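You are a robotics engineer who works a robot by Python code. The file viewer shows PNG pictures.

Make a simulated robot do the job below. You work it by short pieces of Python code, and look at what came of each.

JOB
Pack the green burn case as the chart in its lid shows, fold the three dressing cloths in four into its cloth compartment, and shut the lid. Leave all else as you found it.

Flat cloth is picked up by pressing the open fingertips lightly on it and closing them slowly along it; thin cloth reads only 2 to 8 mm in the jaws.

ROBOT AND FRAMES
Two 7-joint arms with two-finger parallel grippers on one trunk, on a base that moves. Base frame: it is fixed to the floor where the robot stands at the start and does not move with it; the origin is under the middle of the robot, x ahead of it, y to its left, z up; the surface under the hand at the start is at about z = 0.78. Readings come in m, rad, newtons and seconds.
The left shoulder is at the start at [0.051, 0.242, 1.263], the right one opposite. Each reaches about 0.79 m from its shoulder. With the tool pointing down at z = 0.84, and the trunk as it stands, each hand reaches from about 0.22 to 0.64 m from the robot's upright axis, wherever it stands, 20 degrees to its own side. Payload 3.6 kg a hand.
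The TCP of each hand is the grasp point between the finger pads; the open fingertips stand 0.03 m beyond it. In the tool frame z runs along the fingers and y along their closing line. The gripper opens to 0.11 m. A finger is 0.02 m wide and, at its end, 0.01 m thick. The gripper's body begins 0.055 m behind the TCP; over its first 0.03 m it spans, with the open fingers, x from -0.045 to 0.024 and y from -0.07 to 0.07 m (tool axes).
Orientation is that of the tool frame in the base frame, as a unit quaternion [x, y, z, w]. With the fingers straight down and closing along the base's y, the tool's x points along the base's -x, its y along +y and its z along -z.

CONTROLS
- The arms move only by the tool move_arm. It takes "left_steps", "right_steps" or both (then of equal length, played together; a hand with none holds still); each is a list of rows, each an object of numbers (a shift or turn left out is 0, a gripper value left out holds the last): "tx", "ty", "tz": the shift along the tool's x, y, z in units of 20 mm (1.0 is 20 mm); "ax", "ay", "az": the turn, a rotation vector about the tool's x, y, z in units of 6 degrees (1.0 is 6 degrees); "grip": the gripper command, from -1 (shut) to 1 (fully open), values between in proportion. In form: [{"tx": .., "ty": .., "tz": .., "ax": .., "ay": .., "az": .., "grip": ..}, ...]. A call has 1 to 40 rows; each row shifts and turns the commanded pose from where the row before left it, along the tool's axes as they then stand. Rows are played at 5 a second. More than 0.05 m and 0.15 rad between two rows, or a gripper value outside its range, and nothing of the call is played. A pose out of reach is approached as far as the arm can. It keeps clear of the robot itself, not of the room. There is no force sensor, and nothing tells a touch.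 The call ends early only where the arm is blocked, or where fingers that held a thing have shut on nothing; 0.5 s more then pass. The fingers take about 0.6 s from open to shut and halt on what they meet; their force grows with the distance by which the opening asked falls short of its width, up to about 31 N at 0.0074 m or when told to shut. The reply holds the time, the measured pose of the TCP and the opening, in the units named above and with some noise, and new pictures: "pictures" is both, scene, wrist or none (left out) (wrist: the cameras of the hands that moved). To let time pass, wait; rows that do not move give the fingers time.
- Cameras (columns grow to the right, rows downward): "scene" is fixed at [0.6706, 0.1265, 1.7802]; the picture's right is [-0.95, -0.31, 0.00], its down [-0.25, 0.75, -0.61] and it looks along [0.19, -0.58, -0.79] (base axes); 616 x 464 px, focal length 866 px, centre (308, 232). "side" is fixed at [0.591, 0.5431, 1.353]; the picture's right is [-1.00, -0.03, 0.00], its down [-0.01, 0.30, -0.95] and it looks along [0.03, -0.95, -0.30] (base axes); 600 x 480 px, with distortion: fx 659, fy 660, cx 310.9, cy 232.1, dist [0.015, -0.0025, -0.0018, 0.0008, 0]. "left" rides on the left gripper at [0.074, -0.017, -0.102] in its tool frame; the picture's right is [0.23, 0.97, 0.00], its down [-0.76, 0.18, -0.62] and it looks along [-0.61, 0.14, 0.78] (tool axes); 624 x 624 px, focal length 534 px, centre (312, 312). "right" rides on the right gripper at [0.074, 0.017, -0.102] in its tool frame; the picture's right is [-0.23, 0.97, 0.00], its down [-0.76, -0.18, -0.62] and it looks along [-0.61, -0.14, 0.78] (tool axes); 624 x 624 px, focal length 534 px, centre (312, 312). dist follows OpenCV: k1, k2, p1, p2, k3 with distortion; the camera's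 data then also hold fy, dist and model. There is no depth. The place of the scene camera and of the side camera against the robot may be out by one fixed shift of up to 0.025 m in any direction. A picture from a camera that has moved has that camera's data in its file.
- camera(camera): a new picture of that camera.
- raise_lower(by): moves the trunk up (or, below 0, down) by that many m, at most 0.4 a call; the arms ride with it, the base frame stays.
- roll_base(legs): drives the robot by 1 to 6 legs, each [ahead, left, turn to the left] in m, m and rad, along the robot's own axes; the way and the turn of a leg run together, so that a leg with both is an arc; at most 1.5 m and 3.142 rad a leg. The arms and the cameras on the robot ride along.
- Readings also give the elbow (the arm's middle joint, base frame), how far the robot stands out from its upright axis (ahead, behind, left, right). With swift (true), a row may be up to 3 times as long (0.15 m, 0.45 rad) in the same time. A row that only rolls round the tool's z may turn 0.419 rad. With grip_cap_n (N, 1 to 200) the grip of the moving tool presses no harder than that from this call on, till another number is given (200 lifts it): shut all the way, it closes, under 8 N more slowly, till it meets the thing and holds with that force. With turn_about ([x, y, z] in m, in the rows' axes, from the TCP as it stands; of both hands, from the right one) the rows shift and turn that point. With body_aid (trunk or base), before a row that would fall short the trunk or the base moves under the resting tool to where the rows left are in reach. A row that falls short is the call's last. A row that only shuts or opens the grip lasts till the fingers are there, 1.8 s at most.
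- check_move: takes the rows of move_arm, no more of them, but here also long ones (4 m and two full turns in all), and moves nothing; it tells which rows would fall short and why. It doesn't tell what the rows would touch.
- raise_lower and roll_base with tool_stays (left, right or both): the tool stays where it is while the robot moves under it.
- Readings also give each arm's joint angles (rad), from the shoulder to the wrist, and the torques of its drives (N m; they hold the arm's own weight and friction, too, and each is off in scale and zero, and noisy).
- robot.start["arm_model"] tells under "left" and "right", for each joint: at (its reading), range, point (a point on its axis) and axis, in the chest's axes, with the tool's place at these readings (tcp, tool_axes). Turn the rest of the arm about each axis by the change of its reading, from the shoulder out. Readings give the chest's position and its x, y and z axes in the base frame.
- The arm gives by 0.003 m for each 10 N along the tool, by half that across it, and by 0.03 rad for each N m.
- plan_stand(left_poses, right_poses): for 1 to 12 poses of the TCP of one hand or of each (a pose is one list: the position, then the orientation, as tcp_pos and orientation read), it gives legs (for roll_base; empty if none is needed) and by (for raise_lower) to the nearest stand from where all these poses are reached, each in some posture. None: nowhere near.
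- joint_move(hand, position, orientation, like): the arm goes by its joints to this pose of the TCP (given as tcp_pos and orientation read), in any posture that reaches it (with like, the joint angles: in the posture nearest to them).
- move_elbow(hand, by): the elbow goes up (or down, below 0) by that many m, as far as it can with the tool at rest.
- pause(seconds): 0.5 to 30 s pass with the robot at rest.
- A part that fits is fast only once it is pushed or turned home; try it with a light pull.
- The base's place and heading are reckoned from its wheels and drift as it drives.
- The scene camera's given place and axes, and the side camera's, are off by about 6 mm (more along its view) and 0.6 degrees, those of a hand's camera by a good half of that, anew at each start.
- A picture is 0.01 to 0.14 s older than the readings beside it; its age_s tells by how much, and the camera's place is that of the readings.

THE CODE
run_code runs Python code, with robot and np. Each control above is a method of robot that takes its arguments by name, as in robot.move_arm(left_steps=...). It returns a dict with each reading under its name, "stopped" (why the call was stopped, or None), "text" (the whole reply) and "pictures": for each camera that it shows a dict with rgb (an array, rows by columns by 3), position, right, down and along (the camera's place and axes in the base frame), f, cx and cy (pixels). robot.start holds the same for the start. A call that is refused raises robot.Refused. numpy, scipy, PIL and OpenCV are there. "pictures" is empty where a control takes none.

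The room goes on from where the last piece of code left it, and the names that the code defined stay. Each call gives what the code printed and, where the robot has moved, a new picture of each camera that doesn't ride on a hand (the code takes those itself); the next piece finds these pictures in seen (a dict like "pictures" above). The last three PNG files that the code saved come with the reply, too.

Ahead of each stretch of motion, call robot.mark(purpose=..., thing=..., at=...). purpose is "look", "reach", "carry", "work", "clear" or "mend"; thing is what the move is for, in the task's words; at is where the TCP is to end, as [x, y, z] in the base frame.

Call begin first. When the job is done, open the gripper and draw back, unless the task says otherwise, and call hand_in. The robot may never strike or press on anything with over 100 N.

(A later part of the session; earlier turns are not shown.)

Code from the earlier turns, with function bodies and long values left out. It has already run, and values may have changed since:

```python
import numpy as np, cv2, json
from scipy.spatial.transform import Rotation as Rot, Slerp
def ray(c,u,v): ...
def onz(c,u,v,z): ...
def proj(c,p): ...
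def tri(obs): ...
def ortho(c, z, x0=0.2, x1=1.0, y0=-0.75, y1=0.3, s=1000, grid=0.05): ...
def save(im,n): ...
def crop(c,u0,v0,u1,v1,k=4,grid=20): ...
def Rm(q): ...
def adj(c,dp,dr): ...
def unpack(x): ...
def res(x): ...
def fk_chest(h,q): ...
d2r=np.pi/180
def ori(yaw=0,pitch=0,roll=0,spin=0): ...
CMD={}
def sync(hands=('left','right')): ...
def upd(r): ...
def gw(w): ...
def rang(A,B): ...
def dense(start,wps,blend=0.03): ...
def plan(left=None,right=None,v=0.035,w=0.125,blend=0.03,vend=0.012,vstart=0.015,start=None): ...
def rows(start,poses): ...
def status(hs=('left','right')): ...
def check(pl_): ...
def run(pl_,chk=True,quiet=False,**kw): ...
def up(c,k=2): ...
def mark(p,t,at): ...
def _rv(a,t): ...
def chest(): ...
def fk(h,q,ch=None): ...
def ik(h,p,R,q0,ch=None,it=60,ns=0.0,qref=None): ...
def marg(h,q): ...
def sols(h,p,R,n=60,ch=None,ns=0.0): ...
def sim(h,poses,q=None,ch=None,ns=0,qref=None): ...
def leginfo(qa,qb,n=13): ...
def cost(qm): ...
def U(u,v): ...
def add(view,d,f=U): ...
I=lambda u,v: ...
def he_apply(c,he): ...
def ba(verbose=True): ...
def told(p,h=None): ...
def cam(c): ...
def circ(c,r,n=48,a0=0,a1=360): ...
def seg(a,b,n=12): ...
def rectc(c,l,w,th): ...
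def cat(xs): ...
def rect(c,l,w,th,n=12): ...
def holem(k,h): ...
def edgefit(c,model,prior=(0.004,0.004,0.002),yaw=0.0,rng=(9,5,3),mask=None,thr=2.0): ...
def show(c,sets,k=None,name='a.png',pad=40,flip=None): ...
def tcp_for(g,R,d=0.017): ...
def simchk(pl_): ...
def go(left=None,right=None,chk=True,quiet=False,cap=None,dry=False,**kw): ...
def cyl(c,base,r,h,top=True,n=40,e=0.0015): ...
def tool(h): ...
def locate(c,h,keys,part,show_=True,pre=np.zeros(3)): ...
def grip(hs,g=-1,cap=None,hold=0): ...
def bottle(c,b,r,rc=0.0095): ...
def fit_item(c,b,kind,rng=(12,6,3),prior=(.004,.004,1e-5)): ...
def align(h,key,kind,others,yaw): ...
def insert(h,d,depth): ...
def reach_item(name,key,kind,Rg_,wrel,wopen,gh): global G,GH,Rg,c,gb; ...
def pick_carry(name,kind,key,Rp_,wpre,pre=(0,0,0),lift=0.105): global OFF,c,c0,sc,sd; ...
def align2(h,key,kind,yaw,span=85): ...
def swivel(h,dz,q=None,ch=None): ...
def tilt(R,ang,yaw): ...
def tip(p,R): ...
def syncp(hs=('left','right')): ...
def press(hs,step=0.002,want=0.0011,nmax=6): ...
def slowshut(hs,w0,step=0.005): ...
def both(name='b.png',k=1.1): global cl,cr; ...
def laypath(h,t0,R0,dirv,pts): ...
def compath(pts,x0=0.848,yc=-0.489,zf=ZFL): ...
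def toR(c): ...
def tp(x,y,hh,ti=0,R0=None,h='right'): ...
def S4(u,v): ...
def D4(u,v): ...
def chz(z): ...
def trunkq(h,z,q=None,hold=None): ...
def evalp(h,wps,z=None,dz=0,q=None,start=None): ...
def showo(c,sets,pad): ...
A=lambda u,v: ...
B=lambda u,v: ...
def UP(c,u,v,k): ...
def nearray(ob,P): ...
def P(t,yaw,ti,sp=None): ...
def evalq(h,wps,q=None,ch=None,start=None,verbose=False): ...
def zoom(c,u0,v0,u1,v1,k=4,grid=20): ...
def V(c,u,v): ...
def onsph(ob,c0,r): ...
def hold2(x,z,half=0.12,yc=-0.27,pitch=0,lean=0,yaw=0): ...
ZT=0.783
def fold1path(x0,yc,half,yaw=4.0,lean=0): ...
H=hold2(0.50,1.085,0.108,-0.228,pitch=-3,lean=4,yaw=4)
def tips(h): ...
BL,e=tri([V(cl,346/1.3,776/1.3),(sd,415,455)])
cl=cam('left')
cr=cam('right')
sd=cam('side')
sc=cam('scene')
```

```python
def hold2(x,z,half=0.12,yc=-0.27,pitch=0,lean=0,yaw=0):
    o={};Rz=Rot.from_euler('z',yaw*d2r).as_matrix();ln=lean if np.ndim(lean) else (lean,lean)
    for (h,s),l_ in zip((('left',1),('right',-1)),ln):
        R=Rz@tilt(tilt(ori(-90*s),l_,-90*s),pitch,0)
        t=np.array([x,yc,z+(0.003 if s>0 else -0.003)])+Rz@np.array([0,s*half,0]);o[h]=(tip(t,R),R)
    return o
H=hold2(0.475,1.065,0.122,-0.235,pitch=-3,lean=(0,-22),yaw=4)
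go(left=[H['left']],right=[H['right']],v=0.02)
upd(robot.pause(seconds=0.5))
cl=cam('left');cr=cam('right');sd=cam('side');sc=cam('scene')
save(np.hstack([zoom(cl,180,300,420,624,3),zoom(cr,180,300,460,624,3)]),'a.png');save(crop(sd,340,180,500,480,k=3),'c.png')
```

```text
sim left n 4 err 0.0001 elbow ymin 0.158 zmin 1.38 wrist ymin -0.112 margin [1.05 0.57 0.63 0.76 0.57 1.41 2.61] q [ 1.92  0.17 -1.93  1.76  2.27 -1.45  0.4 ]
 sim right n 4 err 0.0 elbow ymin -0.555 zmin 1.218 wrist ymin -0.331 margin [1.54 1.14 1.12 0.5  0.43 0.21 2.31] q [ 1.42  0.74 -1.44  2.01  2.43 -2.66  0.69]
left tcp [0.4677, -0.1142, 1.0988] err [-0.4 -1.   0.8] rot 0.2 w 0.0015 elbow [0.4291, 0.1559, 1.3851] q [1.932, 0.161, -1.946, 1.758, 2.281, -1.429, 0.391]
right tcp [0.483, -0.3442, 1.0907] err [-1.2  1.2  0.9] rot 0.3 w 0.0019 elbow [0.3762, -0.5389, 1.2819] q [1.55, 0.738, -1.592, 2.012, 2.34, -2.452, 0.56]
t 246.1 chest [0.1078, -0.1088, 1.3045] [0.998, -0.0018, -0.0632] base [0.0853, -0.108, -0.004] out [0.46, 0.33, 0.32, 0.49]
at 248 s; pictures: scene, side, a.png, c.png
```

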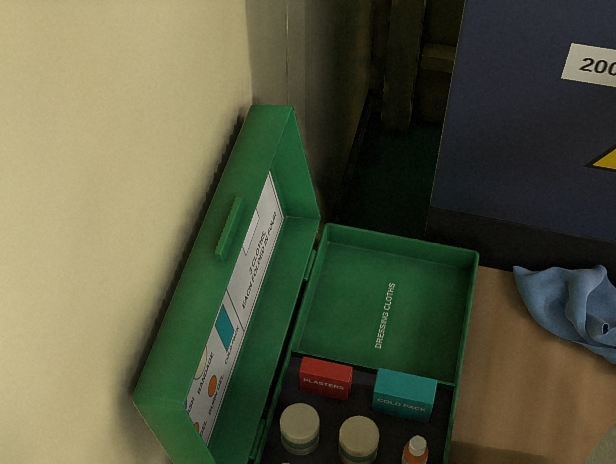

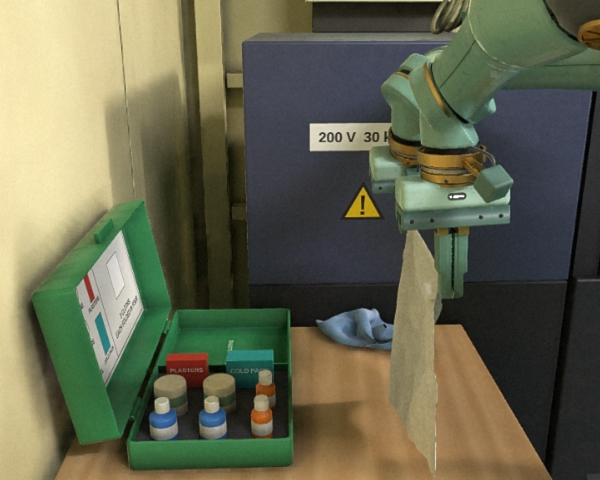

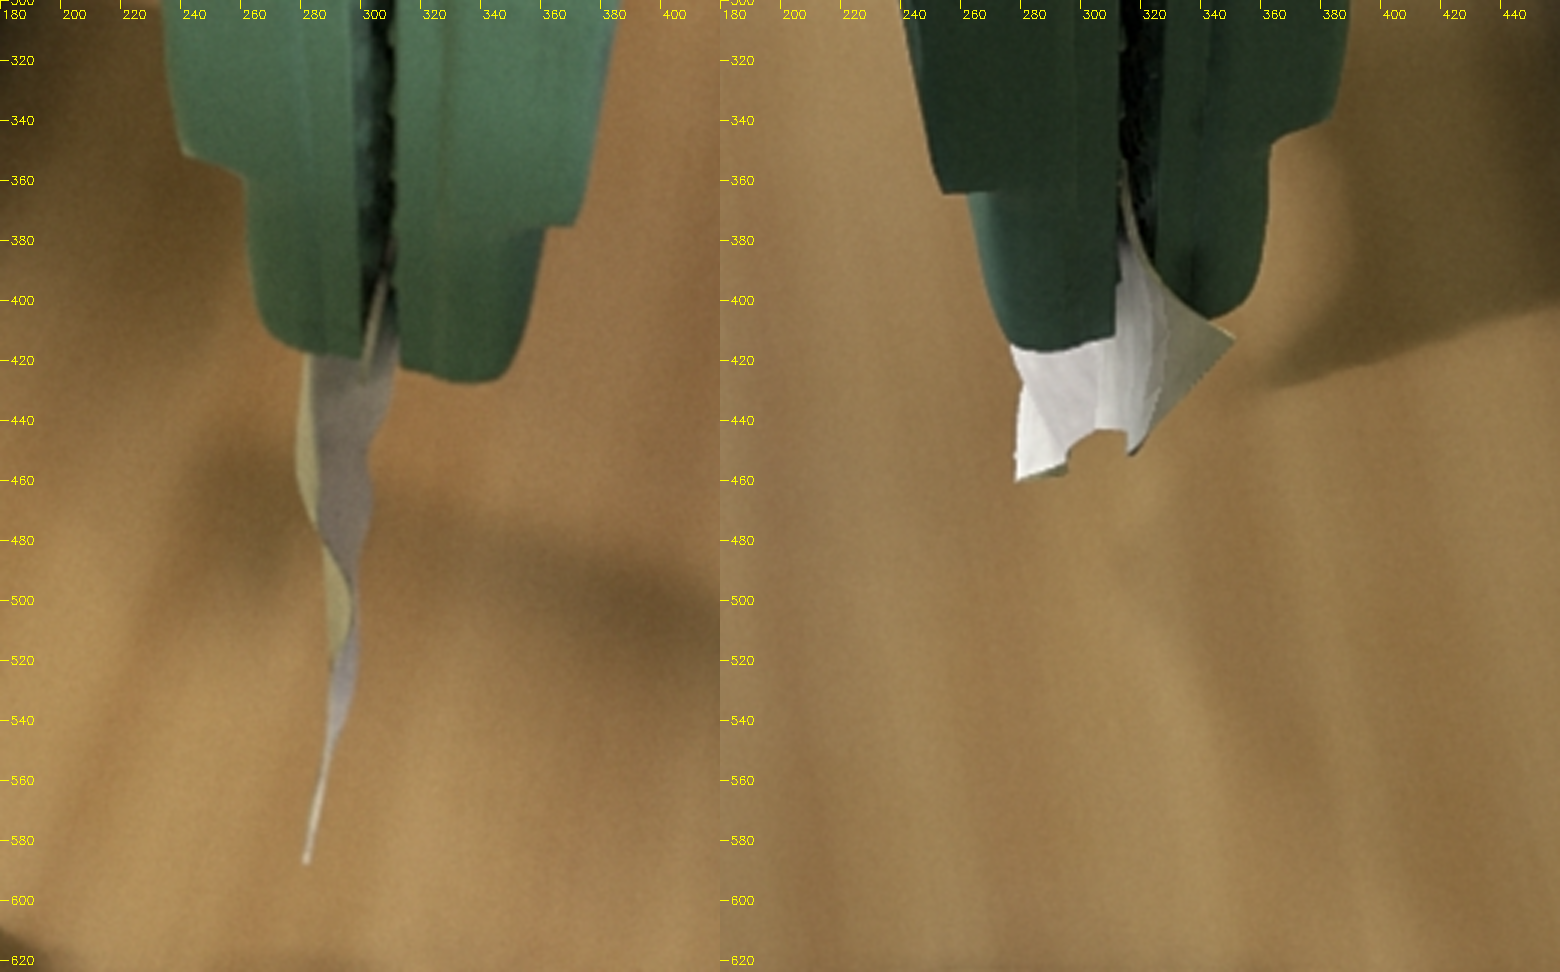

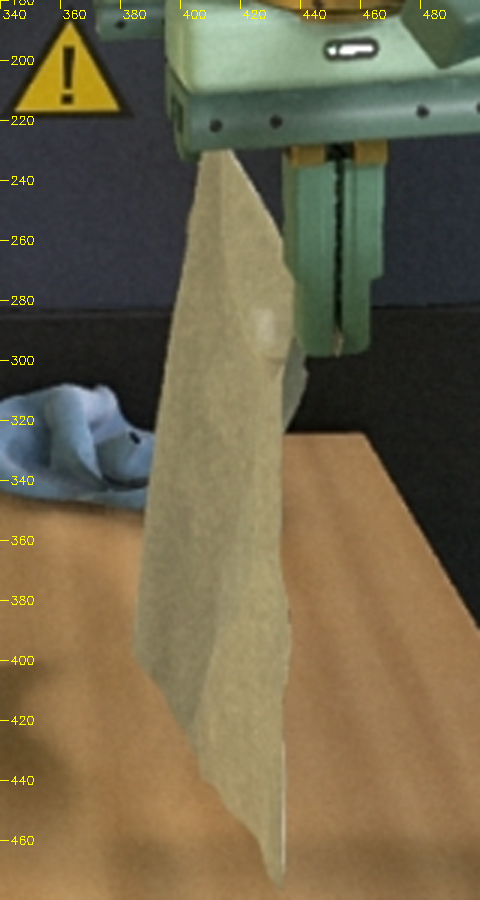

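```python
save(crop(sc,540,400,616,464,8),'c.png')
for z in (0.81,0.83,0.85): print(z,'side',onz(sd,385,398,z).round(3),'scene',onz(sc,580,462,z).round(3), 'L',onz(sd,434,475,z).round(3),onz(*V(cl,282,588),z).round(3))
def fold1(pts,x0=0.43,yc=-0.238,half=0.1205,yaw=4.0):
    e=np.array([np.cos(yaw*d2r),np.sin(yaw*d2r)])
    return [hold2(x0+s*e[0],ZT+h,half,yc+s*e[1],pitch=pt,lean=ln,yaw=yaw) for s,h,pt,ln in pts]
LN=(0,-22)
Hs=fold1([(-0.02,0.262,-6,LN),(0.05,0.205,0,LN),(0.175,0.10,10,(0,-15))])
Hb=fold1([(0.11,0.085,25,(0,-12)),(0.02,0.014,35,(0,-8))])
for h in ('left','right'):
    for n in (1,2,3,5): evalq(h,[H[h] for H in (Hs+Hb)[:n]])
```

```text
0.81 side [ 0.512 -0.317  0.81 ] scene [ 0.502 -0.345  0.81 ] L [ 0.464 -0.14   0.81 ] [ 0.473 -0.109  0.81 ]
0.83 side [ 0.515 -0.284  0.83 ] scene [ 0.506 -0.335  0.83 ] L [ 0.469 -0.114  0.83 ] [ 0.472 -0.105  0.83 ]
0.85 side [ 0.518 -0.252  0.85 ] scene [ 0.509 -0.325  0.85 ] L [ 0.474 -0.088  0.85 ] [ 0.471 -0.102  0.85 ]
left err 0.0002 elbow min [0.43  0.149 1.38 ] end [0.431 0.149 1.38 ] wrist ymin -0.117 marg [1.04 0.54 0.6  0.58 0.59 1.45 2.47] q [ 1.92  0.14 -1.96  1.93  2.22 -1.33  0.53]
left err 0.0 elbow min [0.43  0.144 1.338] end [0.439 0.144 1.338] wrist ymin -0.117 marg [1.04 0.52 0.53 0.63 0.59 1.45 2.5 ] q [ 1.79  0.12 -2.04  1.73  2.02 -1.3   0.42]
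left err 0.0 elbow min [0.43  0.111 1.246] end [0.435 0.111 1.246] wrist ymin -0.116 marg [1.04 0.41 0.48 0.64 0.6  1.45 2.51] q [ 1.49  0.01 -2.08  1.17  1.77 -1.17  0.1 ]
left err 0.0001 elbow min [0.408 0.056 1.186] end [0.408 0.056 1.186] wrist ymin -0.125 marg [1.04 0.21 0.11 0.64 0.6  1.35 1.64] q [ 1.31 -0.19 -2.46  1.63  1.02 -1.51  1.36]
right err 0.0002 elbow min [ 0.362 -0.555  1.274] end [ 0.362 -0.555  1.274] wrist ymin -0.276 marg [1.43 1.16 0.91 0.3  0.53 0.42 2.33] q [ 1.52  0.8  -1.66  2.21  2.34 -2.41  0.68]
right err 0.0 elbow min [ 0.364 -0.551  1.216] end [ 0.364 -0.535  1.216] wrist ymin -0.275 marg [1.43 1.12 0.94 0.36 0.52 0.42 2.37] q [ 1.28  0.72 -1.52  1.97  1.99 -2.37  0.47]
right err 0.0 elbow min [ 0.355 -0.55   1.139] end [ 0.359 -0.481  1.139] wrist ymin -0.292 marg [1.43 0.92 0.93 0.37 0.53 0.42 2.37] q [ 0.98  0.52 -1.25  1.39  1.29 -1.82 -0.2 ]
right err 0.0001 elbow min [ 0.224 -0.57   1.102] end [ 0.224 -0.57   1.102] wrist ymin -0.335 marg [1.43 0.96 0.94 0.37 0.53 0.42 2.37] q [ 0.49  0.87 -1.41  1.93  0.3  -1.36  0.27]
at 248 s; pictures: c.png
```

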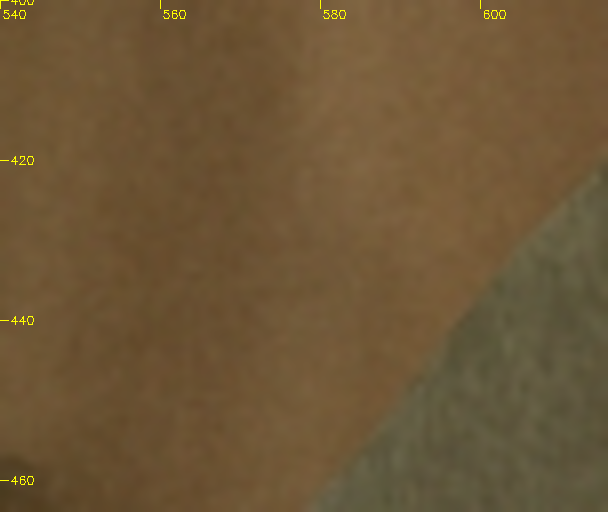

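```python
Hs=fold1([(0.0,0.262,-6,LN),(0.06,0.205,0,LN),(0.185,0.095,10,(0,-15))])
mark('work','white dressing cloth',Hs[-1]['right'][0])
# start the drag a little nearer, then run forward
go(left=[H['left'] for H in Hs],right=[H['right'] for H in Hs],v=0.025)
cl=cam('left');cr=cam('right');sd=cam('side');sc=cam('scene')
save(np.hstack([zoom(cl,0,200,624,624,1.4,50) if False else up(cl,1.3),up(cr,1.3)]),'a.png');save(crop(sd,270,240,520,480,k=4),'c.png')
```

```text
sim left n 12 err 0.0 elbow ymin 0.106 zmin 1.239 wrist ymin -0.115 margin [1.05 0.4  0.49 0.68 0.6  1.45 2.56] q [ 1.47 -0.   -2.07  1.1   1.78 -1.17  0.04]
 sim right n 12 err 0.0 elbow ymin -0.546 zmin 1.139 wrist ymin -0.291 margin [1.43 0.89 0.94 0.42 0.53 0.42 2.4 ] q [ 1.    0.49 -1.25  1.33  1.28 -1.78 -0.24]
left tcp [0.6003, -0.1057, 0.9112] err [-0.6 -0.4  0.7] rot 0.4 w 0.0015 elbow [0.432, 0.1071, 1.2369] q [1.463, 0.0, -2.054, 1.098, 1.772, -1.187, 0.052]
right tcp [0.6165, -0.3387, 0.9039] err [-0.9 -0.8  0.4] rot 0.4 w 0.0019 elbow [0.3652, -0.4751, 1.1429] q [1.012, 0.497, -1.279, 1.333, 1.295, -1.778, -0.237]
t 251.5 chest [0.108, -0.1086, 1.3047] [0.998, -0.0018, -0.0632] base [0.0853, -0.108, -0.004] out [0.58, 0.33, 0.3, 0.44]
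at 252 s; pictures: scene, side, a.png, c.png
```

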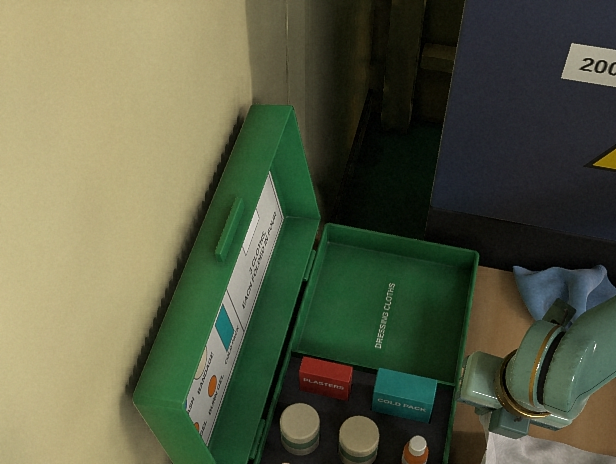

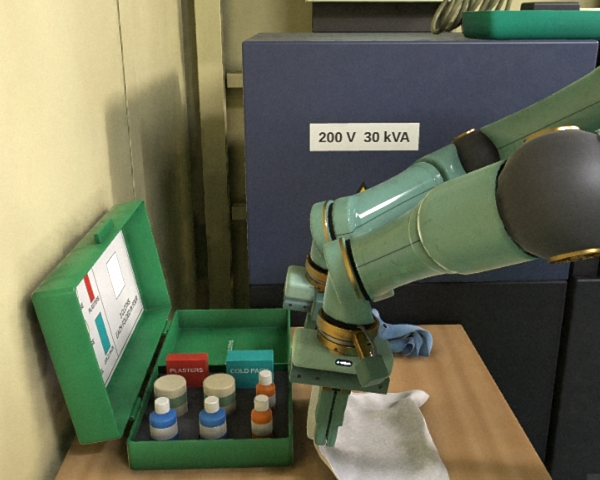

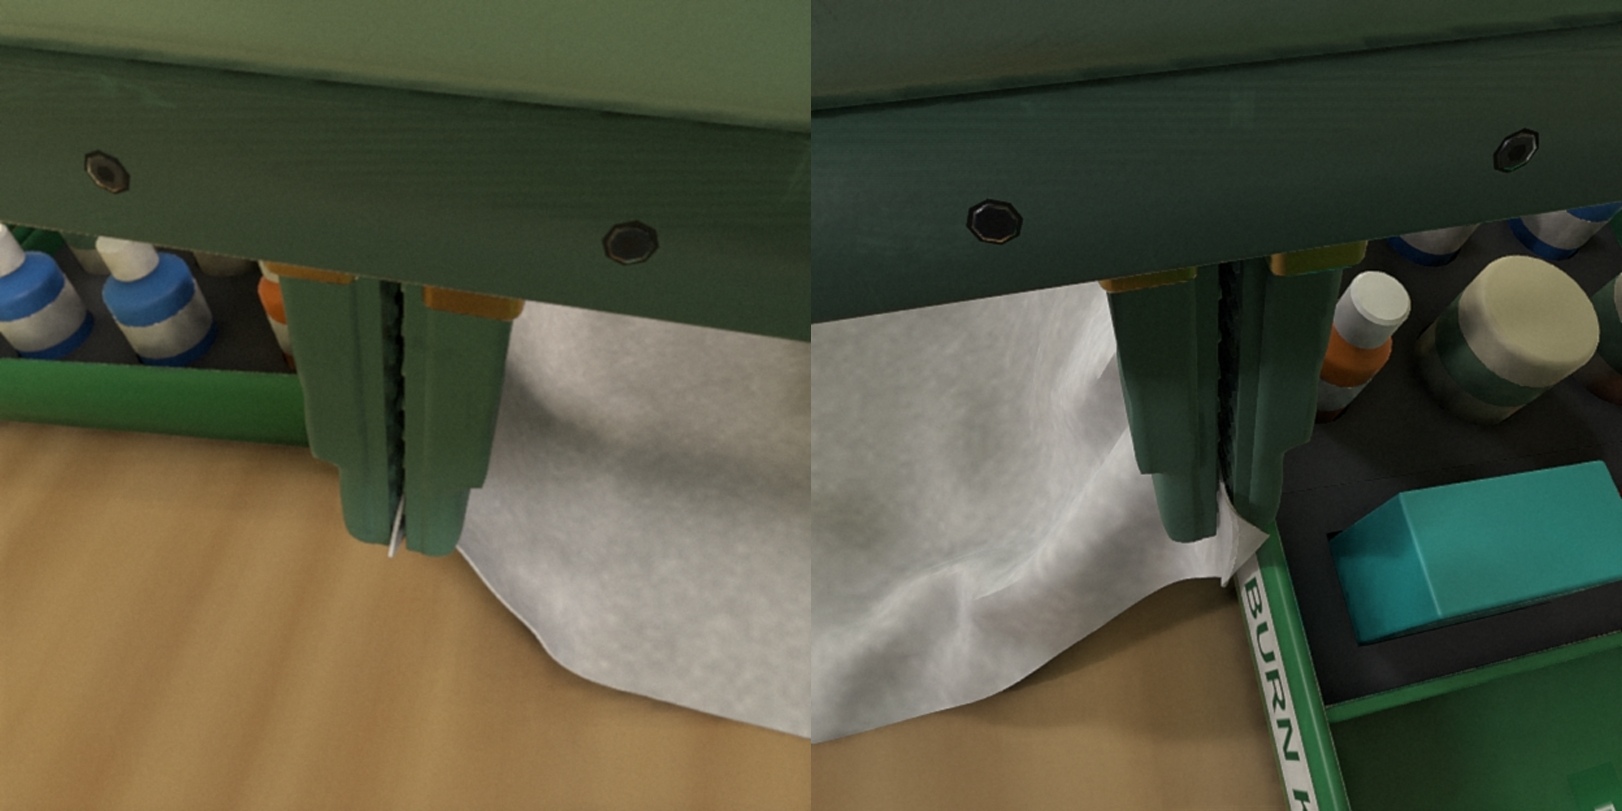

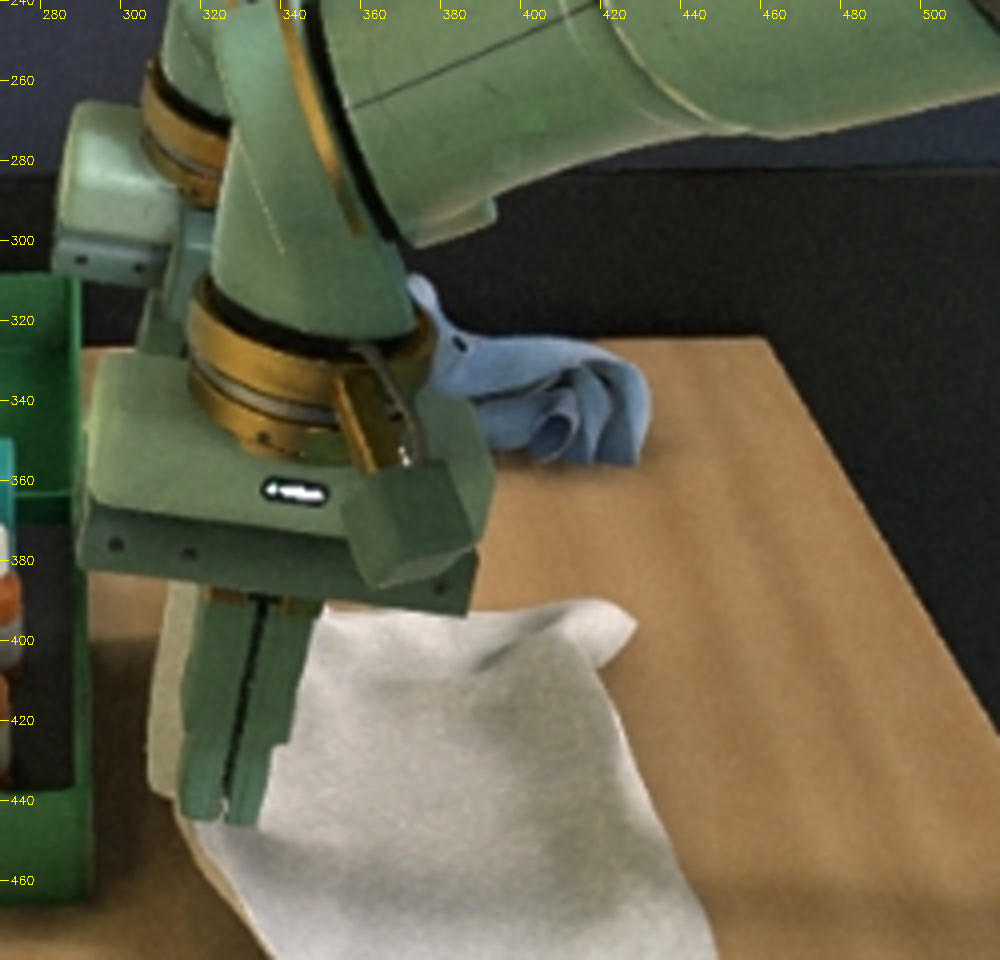

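```python
for uv in [(429,396),(420,407),(426,428),(436,452),(449,479),(352,392),(390,393)]: print(uv,onz(sd,*uv,0.787).round(3))
for uv in [(620,566),(500,540),(430,510)]: print('L',uv,onz(*V(cl,*uv),0.789).round(3))
for uv in [(2,571),(100,545),(160,527)]: print('R',uv,onz(*V(cr,*uv),0.784).round(3))
print(tips('left'),tips('right'))
save(np.hstack([ortho(sd,0.787,0.35,0.7,-0.45,-0.05,2000),ortho(cl,0.789,0.35,0.7,-0.45,-0.05,2000),ortho(cr,0.783,0.35,0.7,-0.45,-0.05,2000)]),'a.png')
```

```text
(429, 396) [ 0.438 -0.362  0.787]
(420, 407) [ 0.456 -0.33   0.787]
(426, 428) [ 0.454 -0.275  0.787]
(436, 452) [ 0.448 -0.219  0.787]
(449, 479) [ 0.44  -0.163  0.787]
(352, 392) [ 0.56  -0.37   0.787]
(390, 393) [ 0.499 -0.369  0.787]
L (620, 566) [ 0.507 -0.109  0.789]
L (500, 540) [ 0.547 -0.108  0.789]
L (430, 510) [ 0.574 -0.113  0.789]
R (2, 571) [ 0.525 -0.379  0.784]
R (100, 545) [ 0.558 -0.375  0.784]
R (160, 527) [ 0.58  -0.372  0.784]
[ 0.6054 -0.1053  0.8816] [ 0.6219 -0.3462  0.8754]
at 252 s; pictures: none, as the robot has not moved
```

```python
save(np.hstack([ortho(sd,0.787,0.35,0.7,-0.45,-0.05,1500),ortho(cl,0.789,0.35,0.7,-0.45,-0.05,1500),ortho(cr,0.783,0.35,0.7,-0.45,-0.05,1500)]),'d.png')
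```

```text
at 252 s; pictures: d.png
```

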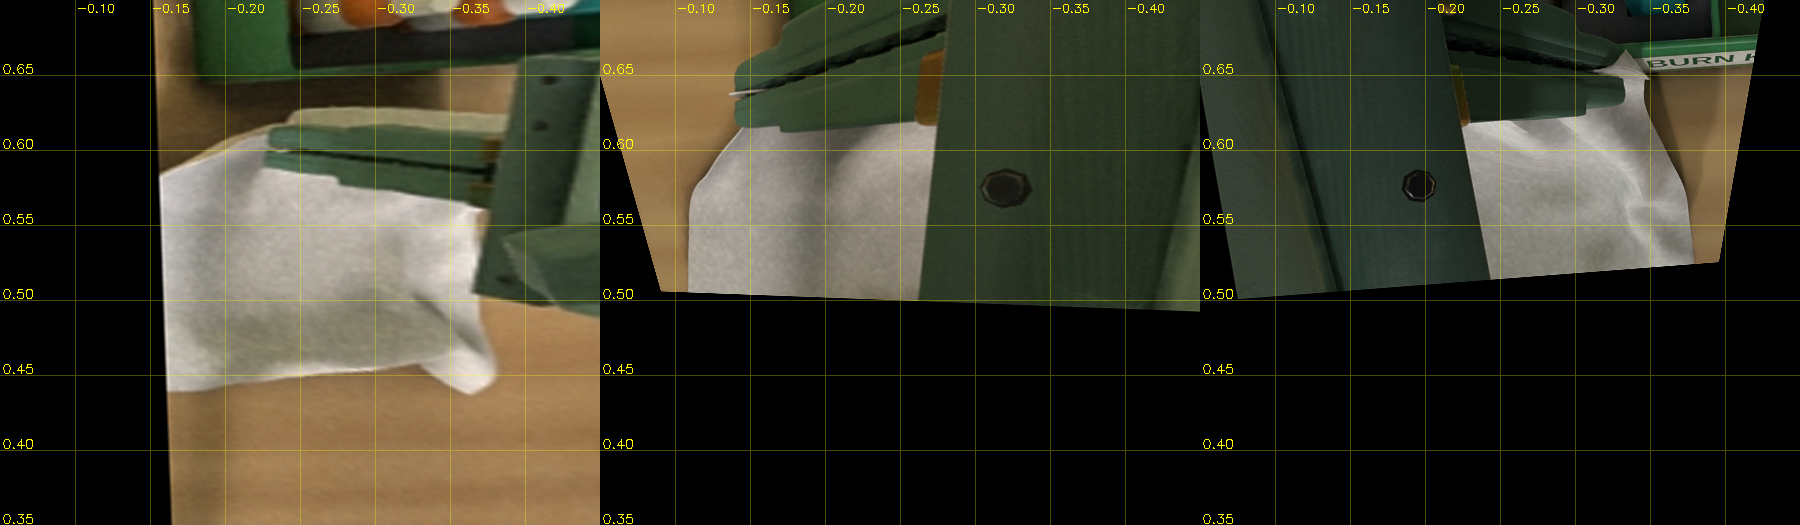

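```python
im=np.mean([cam('side')['rgb'].astype(float) for i in range(4)],0);d_=dict(sd);d_['rgb']=np.clip((im-90)*1.8,0,255).astype(np.uint8)
save(crop(d_,370,375,450,435,14,10),'e.png')
```

```text
at 252 s; pictures: e.png
```

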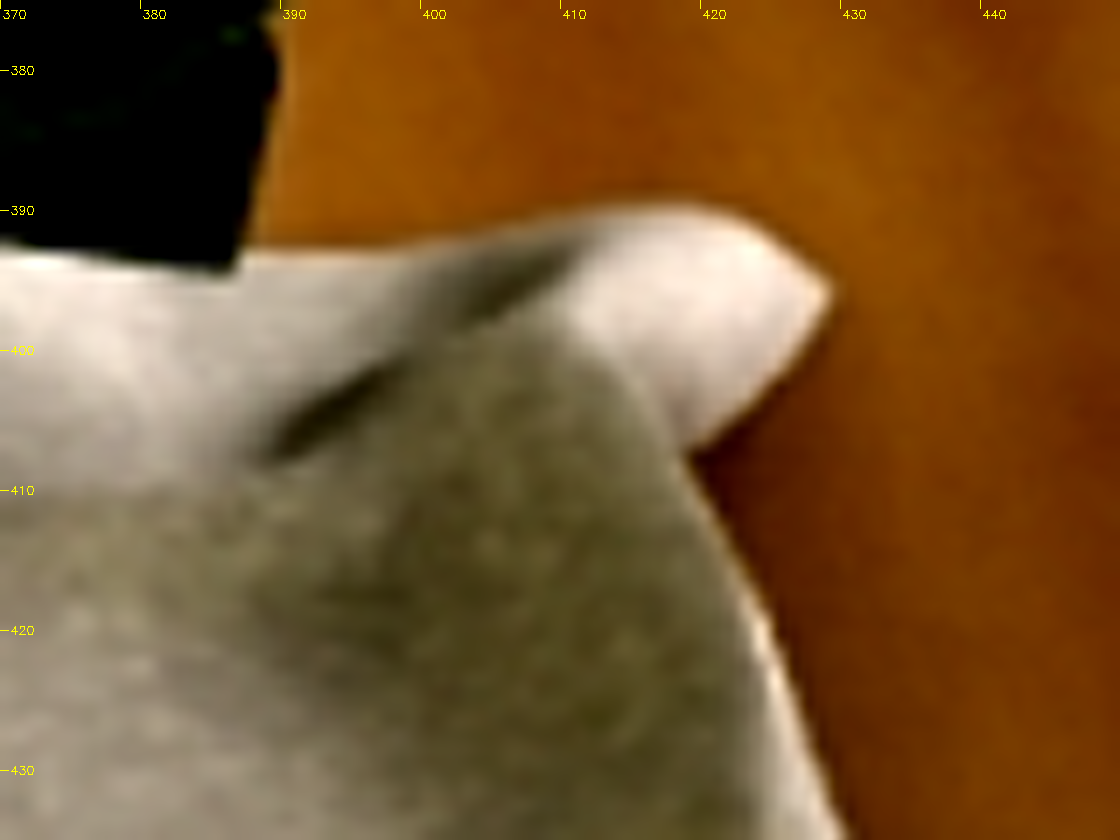

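```python
Hb=[hold2(0.555,ZT+0.095,0.1205,-0.233,pitch=20,lean=(0,-13),yaw=4),hold2(0.495,ZT+0.055,0.120,-0.238,pitch=30,lean=(0,-8),yaw=4),hold2(0.453,ZT+0.016,0.120,-0.239,pitch=36,lean=(0,-4),yaw=4)]
mark('work','white dressing cloth',Hb[-1]['right'][0])
go(left=[H['left'] for H in Hb],right=[H['right'] for H in Hb],v=0.022,dry=True)
```

```text
sim left n 10 err 0.0 elbow ymin 0.059 zmin 1.181 wrist ymin -0.128 margin [1.42 0.22 0.13 0.87 1.18 1.32 1.65] q [ 1.29 -0.18 -2.44  1.62  1.01 -1.54  1.35]
 sim right n 10 err 0.0 elbow ymin -0.581 zmin 1.113 wrist ymin -0.352 margin [1.66 0.96 1.14 0.56 1.61 1.1  2.76] q [ 0.5   0.92 -1.43  1.94  0.25 -1.22  0.24]
Traceback (most recent call last):
  File "code115", line 4, in <module>
    go(left=[H['left'] for H in Hb],right=[H['right'] for H in Hb],v=0.022,dry=True)
    ~~^^^^^^^^^^^^^^^^^^^^^^^^^^^^^^^^^^^^^^^^^^^^^^^^^^^^^^^^^^^^^^^^^^^^^^^^^^^^^^
  File "code20", line 51, in go
    pl_=plan(left,right,**kw);simchk(pl_)
                              ~~~~~~^^^^^
  File "code20", line 48, in simchk
    if h=='right' and (E[:,1].min()<-0.578 or W[:,1].min()<-0.585): raise RuntimeError('machine')
                                                                    ^^^^^^^^^^^^^^^^^^^^^^^^^^^^^
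RuntimeError: machine
at 252 s; pictures: none, as the robot has not moved
```

```python
Hb=[hold2(0.555,ZT+0.095,0.1205,-0.233,pitch=20,lean=(2,-15),yaw=4),hold2(0.495,ZT+0.055,0.120,-0.238,pitch=29,lean=(5,-14),yaw=4),hold2(0.453,ZT+0.017,0.120,-0.239,pitch=34,lean=(6,-13),yaw=4)]
go(left=[H['left'] for H in Hb],right=[H['right'] for H in Hb],v=0.022)
cl=cam('left');cr=cam('right');sd=cam('side');sc=cam('scene')
save(np.hstack([up(cl,1.3),up(cr,1.3)]),'a.png');save(crop(sd,300,300,520,480,k=4),'c.png')
```

```text
sim left n 10 err 0.0 elbow ymin 0.094 zmin 1.175 wrist ymin -0.11 margin [1.43 0.34 0.18 0.81 1.19 1.4  1.72] q [ 1.27 -0.06 -2.38  1.69  0.84 -1.47  1.29]
 sim right n 10 err 0.0 elbow ymin -0.56 zmin 1.1 wrist ymin -0.318 margin [1.71 0.95 1.09 0.58 1.62 1.1  2.66] q [ 0.56  0.82 -1.48  1.92  0.39 -1.52  0.35]
left tcp [0.4267, -0.1179, 0.8284] err [-1.1 -0.6  0.7] rot 0.5 w 0.0015 elbow [0.3928, 0.13, 1.138] q [1.131, 0.065, -2.194, 1.693, 0.771, -1.566, 1.133]
right tcp [0.4426, -0.3537, 0.823] err [-2.  -0.6  1.8] rot 0.5 w 0.0019 elbow [0.2379, -0.5599, 1.1] q [0.553, 0.827, -1.468, 1.932, 0.401, -1.536, 0.346]
t 254.0 chest [0.1078, -0.1083, 1.3048] [0.998, -0.0018, -0.0631] base [0.0854, -0.108, -0.004] out [0.39, 0.33, 0.31, 0.52]
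at 254 s; pictures: scene, side, a.png, c.png
```

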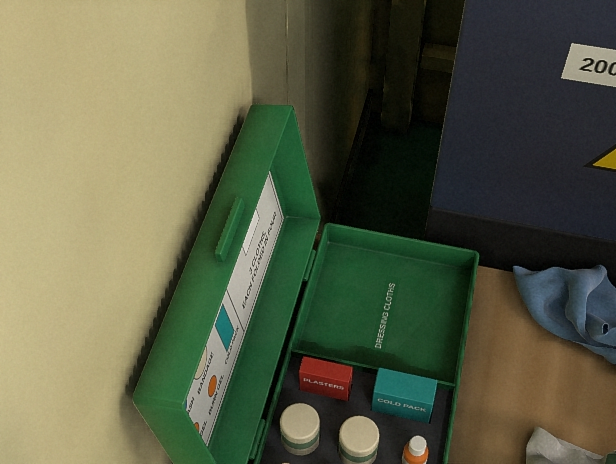

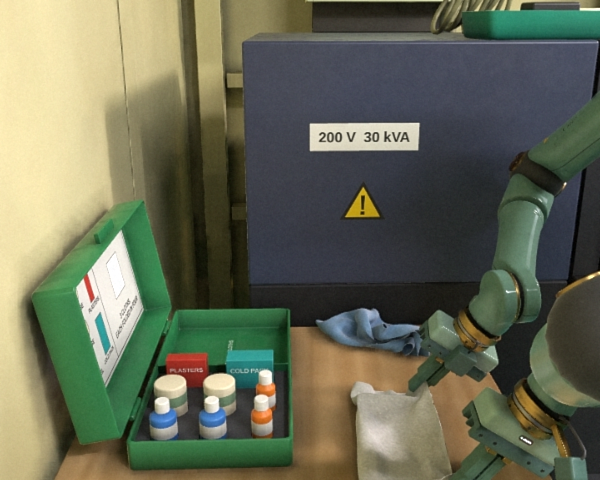

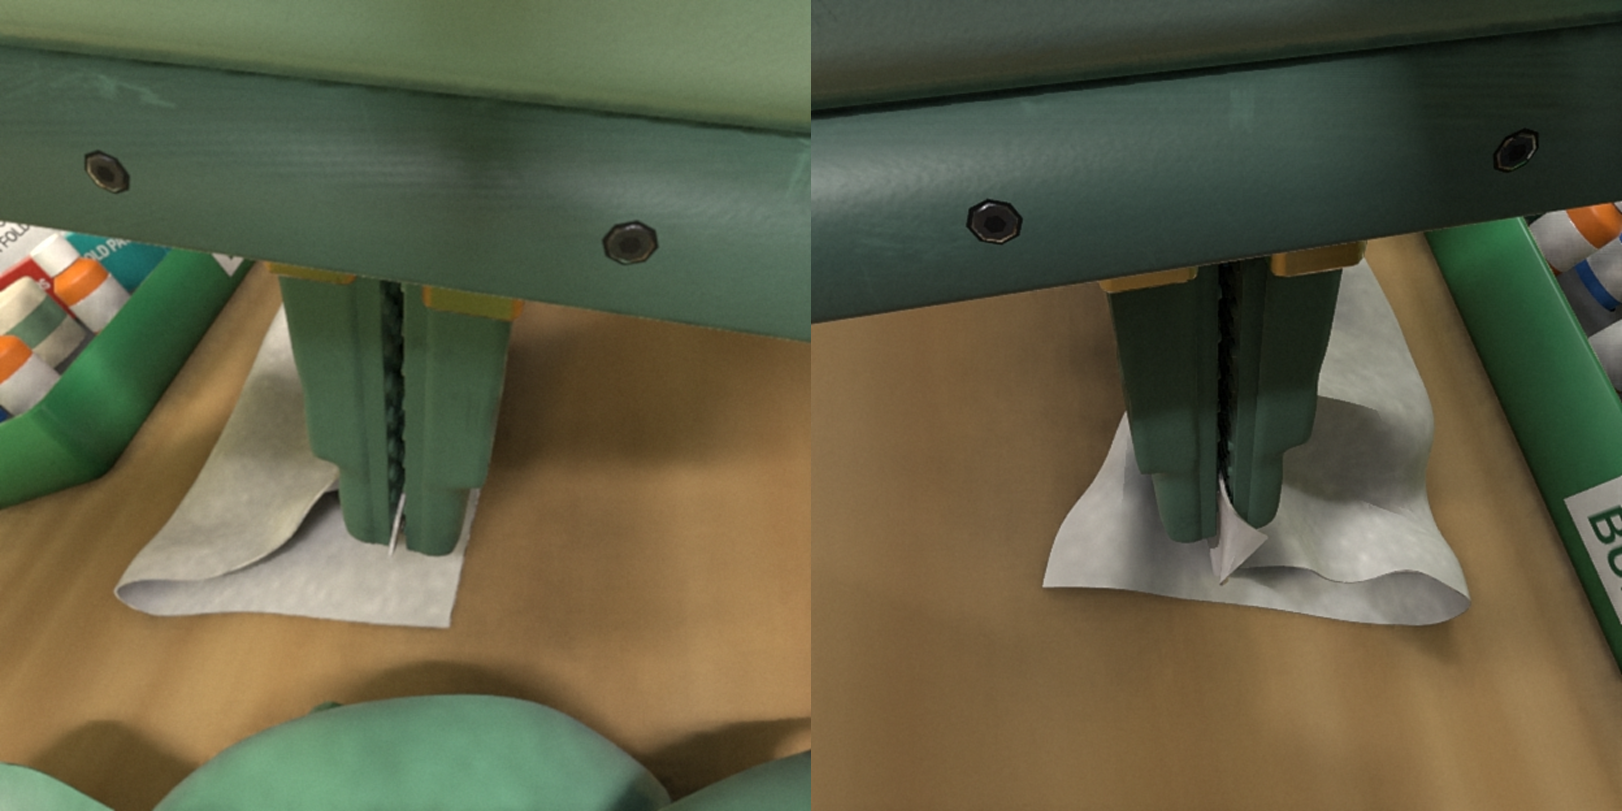

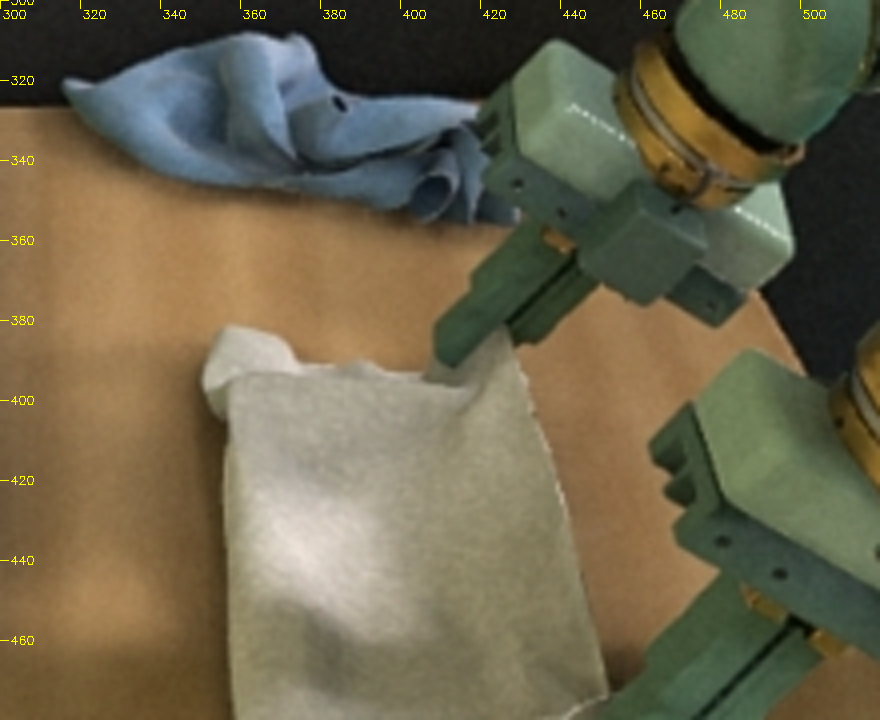

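```python
print('L lower',onz(*V(cl,449/1.3,627/1.3),0.785).round(3),'fold',onz(*V(cl,116/1.3,592/1.3),0.79).round(3),'tips',tips('left').round(3))
print('R lower',onz(*V(cr,233/1.3,586/1.3),0.781).round(3),'fold',onz(*V(cr,659/1.3,602/1.3),0.788).round(3),'tips',tips('right').round(3))
for h,c,uv in(('left',cl,(391/1.3,556/1.3)),('right',cr,(458/1.3,537/1.3))):
    o,dd=ray(*V(c,*uv));p,R=tool(h)
    for yy in (0,0.005): 
        s=(yy*(-1 if h=='left' else 1)*0+ (p-o)@R[:,1])/(dd@R[:,1]);print(h,(R.T@(o+s*dd-p)).round(3));break
    for z in (0.80,0.805,0.81): print(onz(*V(c,*uv),z).round(3))
```

```text
L lower [ 0.438 -0.102  0.785] fold [ 0.566 -0.113  0.79 ] tips [ 0.444 -0.12   0.804]
R lower [ 0.429 -0.373  0.781] fold [ 0.561 -0.381  0.788] tips [ 0.459 -0.359  0.799]
left [ 0.012 -0.     0.029]
[ 0.446 -0.11   0.8  ]
[ 0.441 -0.106  0.805]
[ 0.436 -0.103  0.81 ]
right [ 0.037  0.    -0.021]
[ 0.474 -0.368  0.8  ]
[ 0.469 -0.37   0.805]
[ 0.464 -0.372  0.81 ]
at 254 s; pictures: none, as the robot has not moved
```

```python
pl0,Rl0,_=CMD['left'];pr0,Rr0,_=CMD['right']
pl1=pl0+np.array([-0.004,0.001,-0.001]);pr1=pr0+np.array([-0.017,0.001,-0.001])
go(left=[(pl1,Rl0)],right=[(pr1,Rr0)],v=0.015,quiet=True)
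mark('clear','white dressing cloth',pr1-0.07*Rr0[:,2])
grip(['left','right'],gw(0.018))
Wl=[(pl1-0.05*Rl0[:,2],Rl0),P([0.45,-0.04,0.95],-75,15)+(gw(0.04),)]
Wr=[(pr1-0.05*Rr0[:,2],Rr0),P([0.485,-0.25,0.90],2,4)+(gw(0.046),)]
evalq('left',Wl);evalq('right',Wr)
go(left=Wl,right=Wr,dry=True)
```

```text
sim left n 2 err 0.0 elbow ymin 0.129 zmin 1.137 wrist ymin -0.104 margin [1.84 0.47 0.36 0.82 2.09 1.29 1.87] q [ 1.13  0.06 -2.2   1.69  0.77 -1.57  1.13]
 sim right n 2 err 0.0001 elbow ymin -0.562 zmin 1.098 wrist ymin -0.317 margin [1.68 1.23 1.08 0.56 2.49 1.32 2.63] q [ 0.52  0.83 -1.48  1.95  0.36 -1.55  0.37]
grip [0.0179, 0.0179] t 255.4 None
left err 0.0001 elbow min [0.394 0.133 1.139] end [0.399 0.284 1.264] wrist ymin -0.103 marg [1.44 0.48 0.38 0.42 1.34 1.12 1.79] q [ 1.53  0.59 -1.94  2.06  1.52 -1.16  0.58]
right err 0.0 elbow min [ 0.222 -0.569  1.045] end [ 0.273 -0.45   1.045] wrist ymin -0.314 marg [1.59 0.79 1.1  0.37 1.41 0.49 1.31] q [ 0.51  0.39 -0.74  1.88  1.45 -2.37  1.69]
 sim left n 16 err 0.0 elbow ymin 0.133 zmin 1.139 wrist ymin -0.103 margin [1.45 0.48 0.38 0.42 1.34 1.12 1.79] q [ 1.51  0.59 -1.93  2.06  1.52 -1.17  0.58]
 sim right n 16 err 0.0 elbow ymin -0.569 zmin 1.045 wrist ymin -0.314 margin [1.59 0.79 1.1  0.37 1.41 0.49 1.31] q [ 0.51  0.39 -0.74  1.88  1.45 -2.37  1.69]
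every row is in reach
at 255 s; pictures: scene, side
```

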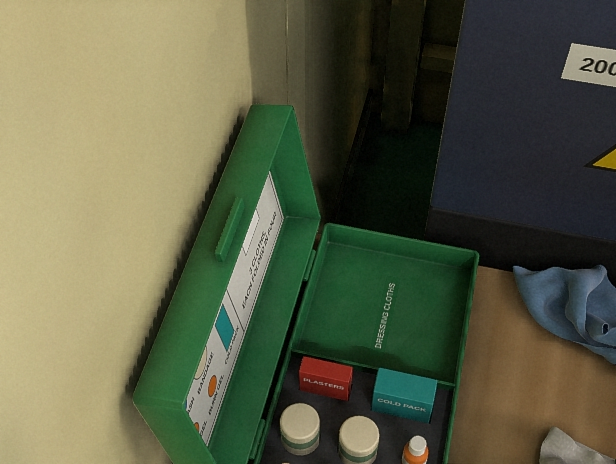

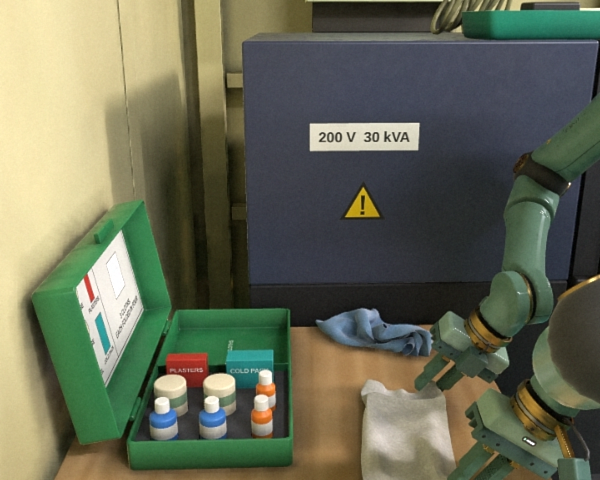

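```python
Wl=[(pl1-0.05*Rl0[:,2],Rl0),P([0.43,-0.05,0.98],-70,10)+(gw(0.04),)]
Wr=[(pr1-0.05*Rr0[:,2],Rr0),P([0.475,-0.25,0.915],2,4)+(gw(0.046),)]
mark('reach','white dressing cloth',[0.49,-0.24,0.81])
go(left=Wl,right=Wr)
cl=cam('left');cr=cam('right');sd=cam('side');sc=cam('scene')
save(np.hstack([up(cl,1.3),up(cr,1.3)]),'a.png')
save(np.hstack([ortho(sd,0.789,0.35,0.7,-0.45,-0.05,1500),ortho(cl,0.791,0.35,0.7,-0.45,-0.05,1500),ortho(cr,0.785,0.35,0.7,-0.45,-0.05,1500)]),'d.png')
```

```text
sim left n 16 err 0.0 elbow ymin 0.133 zmin 1.139 wrist ymin -0.103 margin [1.46 0.48 0.38 0.37 1.22 1.1  1.79] q [ 1.51  0.54 -1.82  2.13  1.65 -1.43  0.85]
 sim right n 16 err 0.0 elbow ymin -0.57 zmin 1.045 wrist ymin -0.314 margin [1.58 0.8  1.1  0.36 1.32 0.4  1.2 ] q [ 0.51  0.4  -0.75  1.94  1.54 -2.46  1.8 ]
left tcp [0.4272, -0.0457, 1.0105] err [-1.  -0.6  1. ] rot 0.2 w 0.0395 elbow [0.4071, 0.268, 1.259] q [1.501, 0.538, -1.805, 2.136, 1.651, -1.447, 0.85]
right tcp [0.4711, -0.2509, 0.9464] err [-1.8 -0.8  1.5] rot 0.3 w 0.0467 elbow [0.2799, -0.4642, 1.0551] q [0.545, 0.438, -0.791, 1.955, 1.564, -2.428, 1.82]
t 259.3 chest [0.1078, -0.1086, 1.3046] [0.998, -0.0018, -0.0631] base [0.0853, -0.108, -0.004] out [0.43, 0.33, 0.44, 0.43]
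at 259 s; pictures: scene, side, a.png, d.png
```

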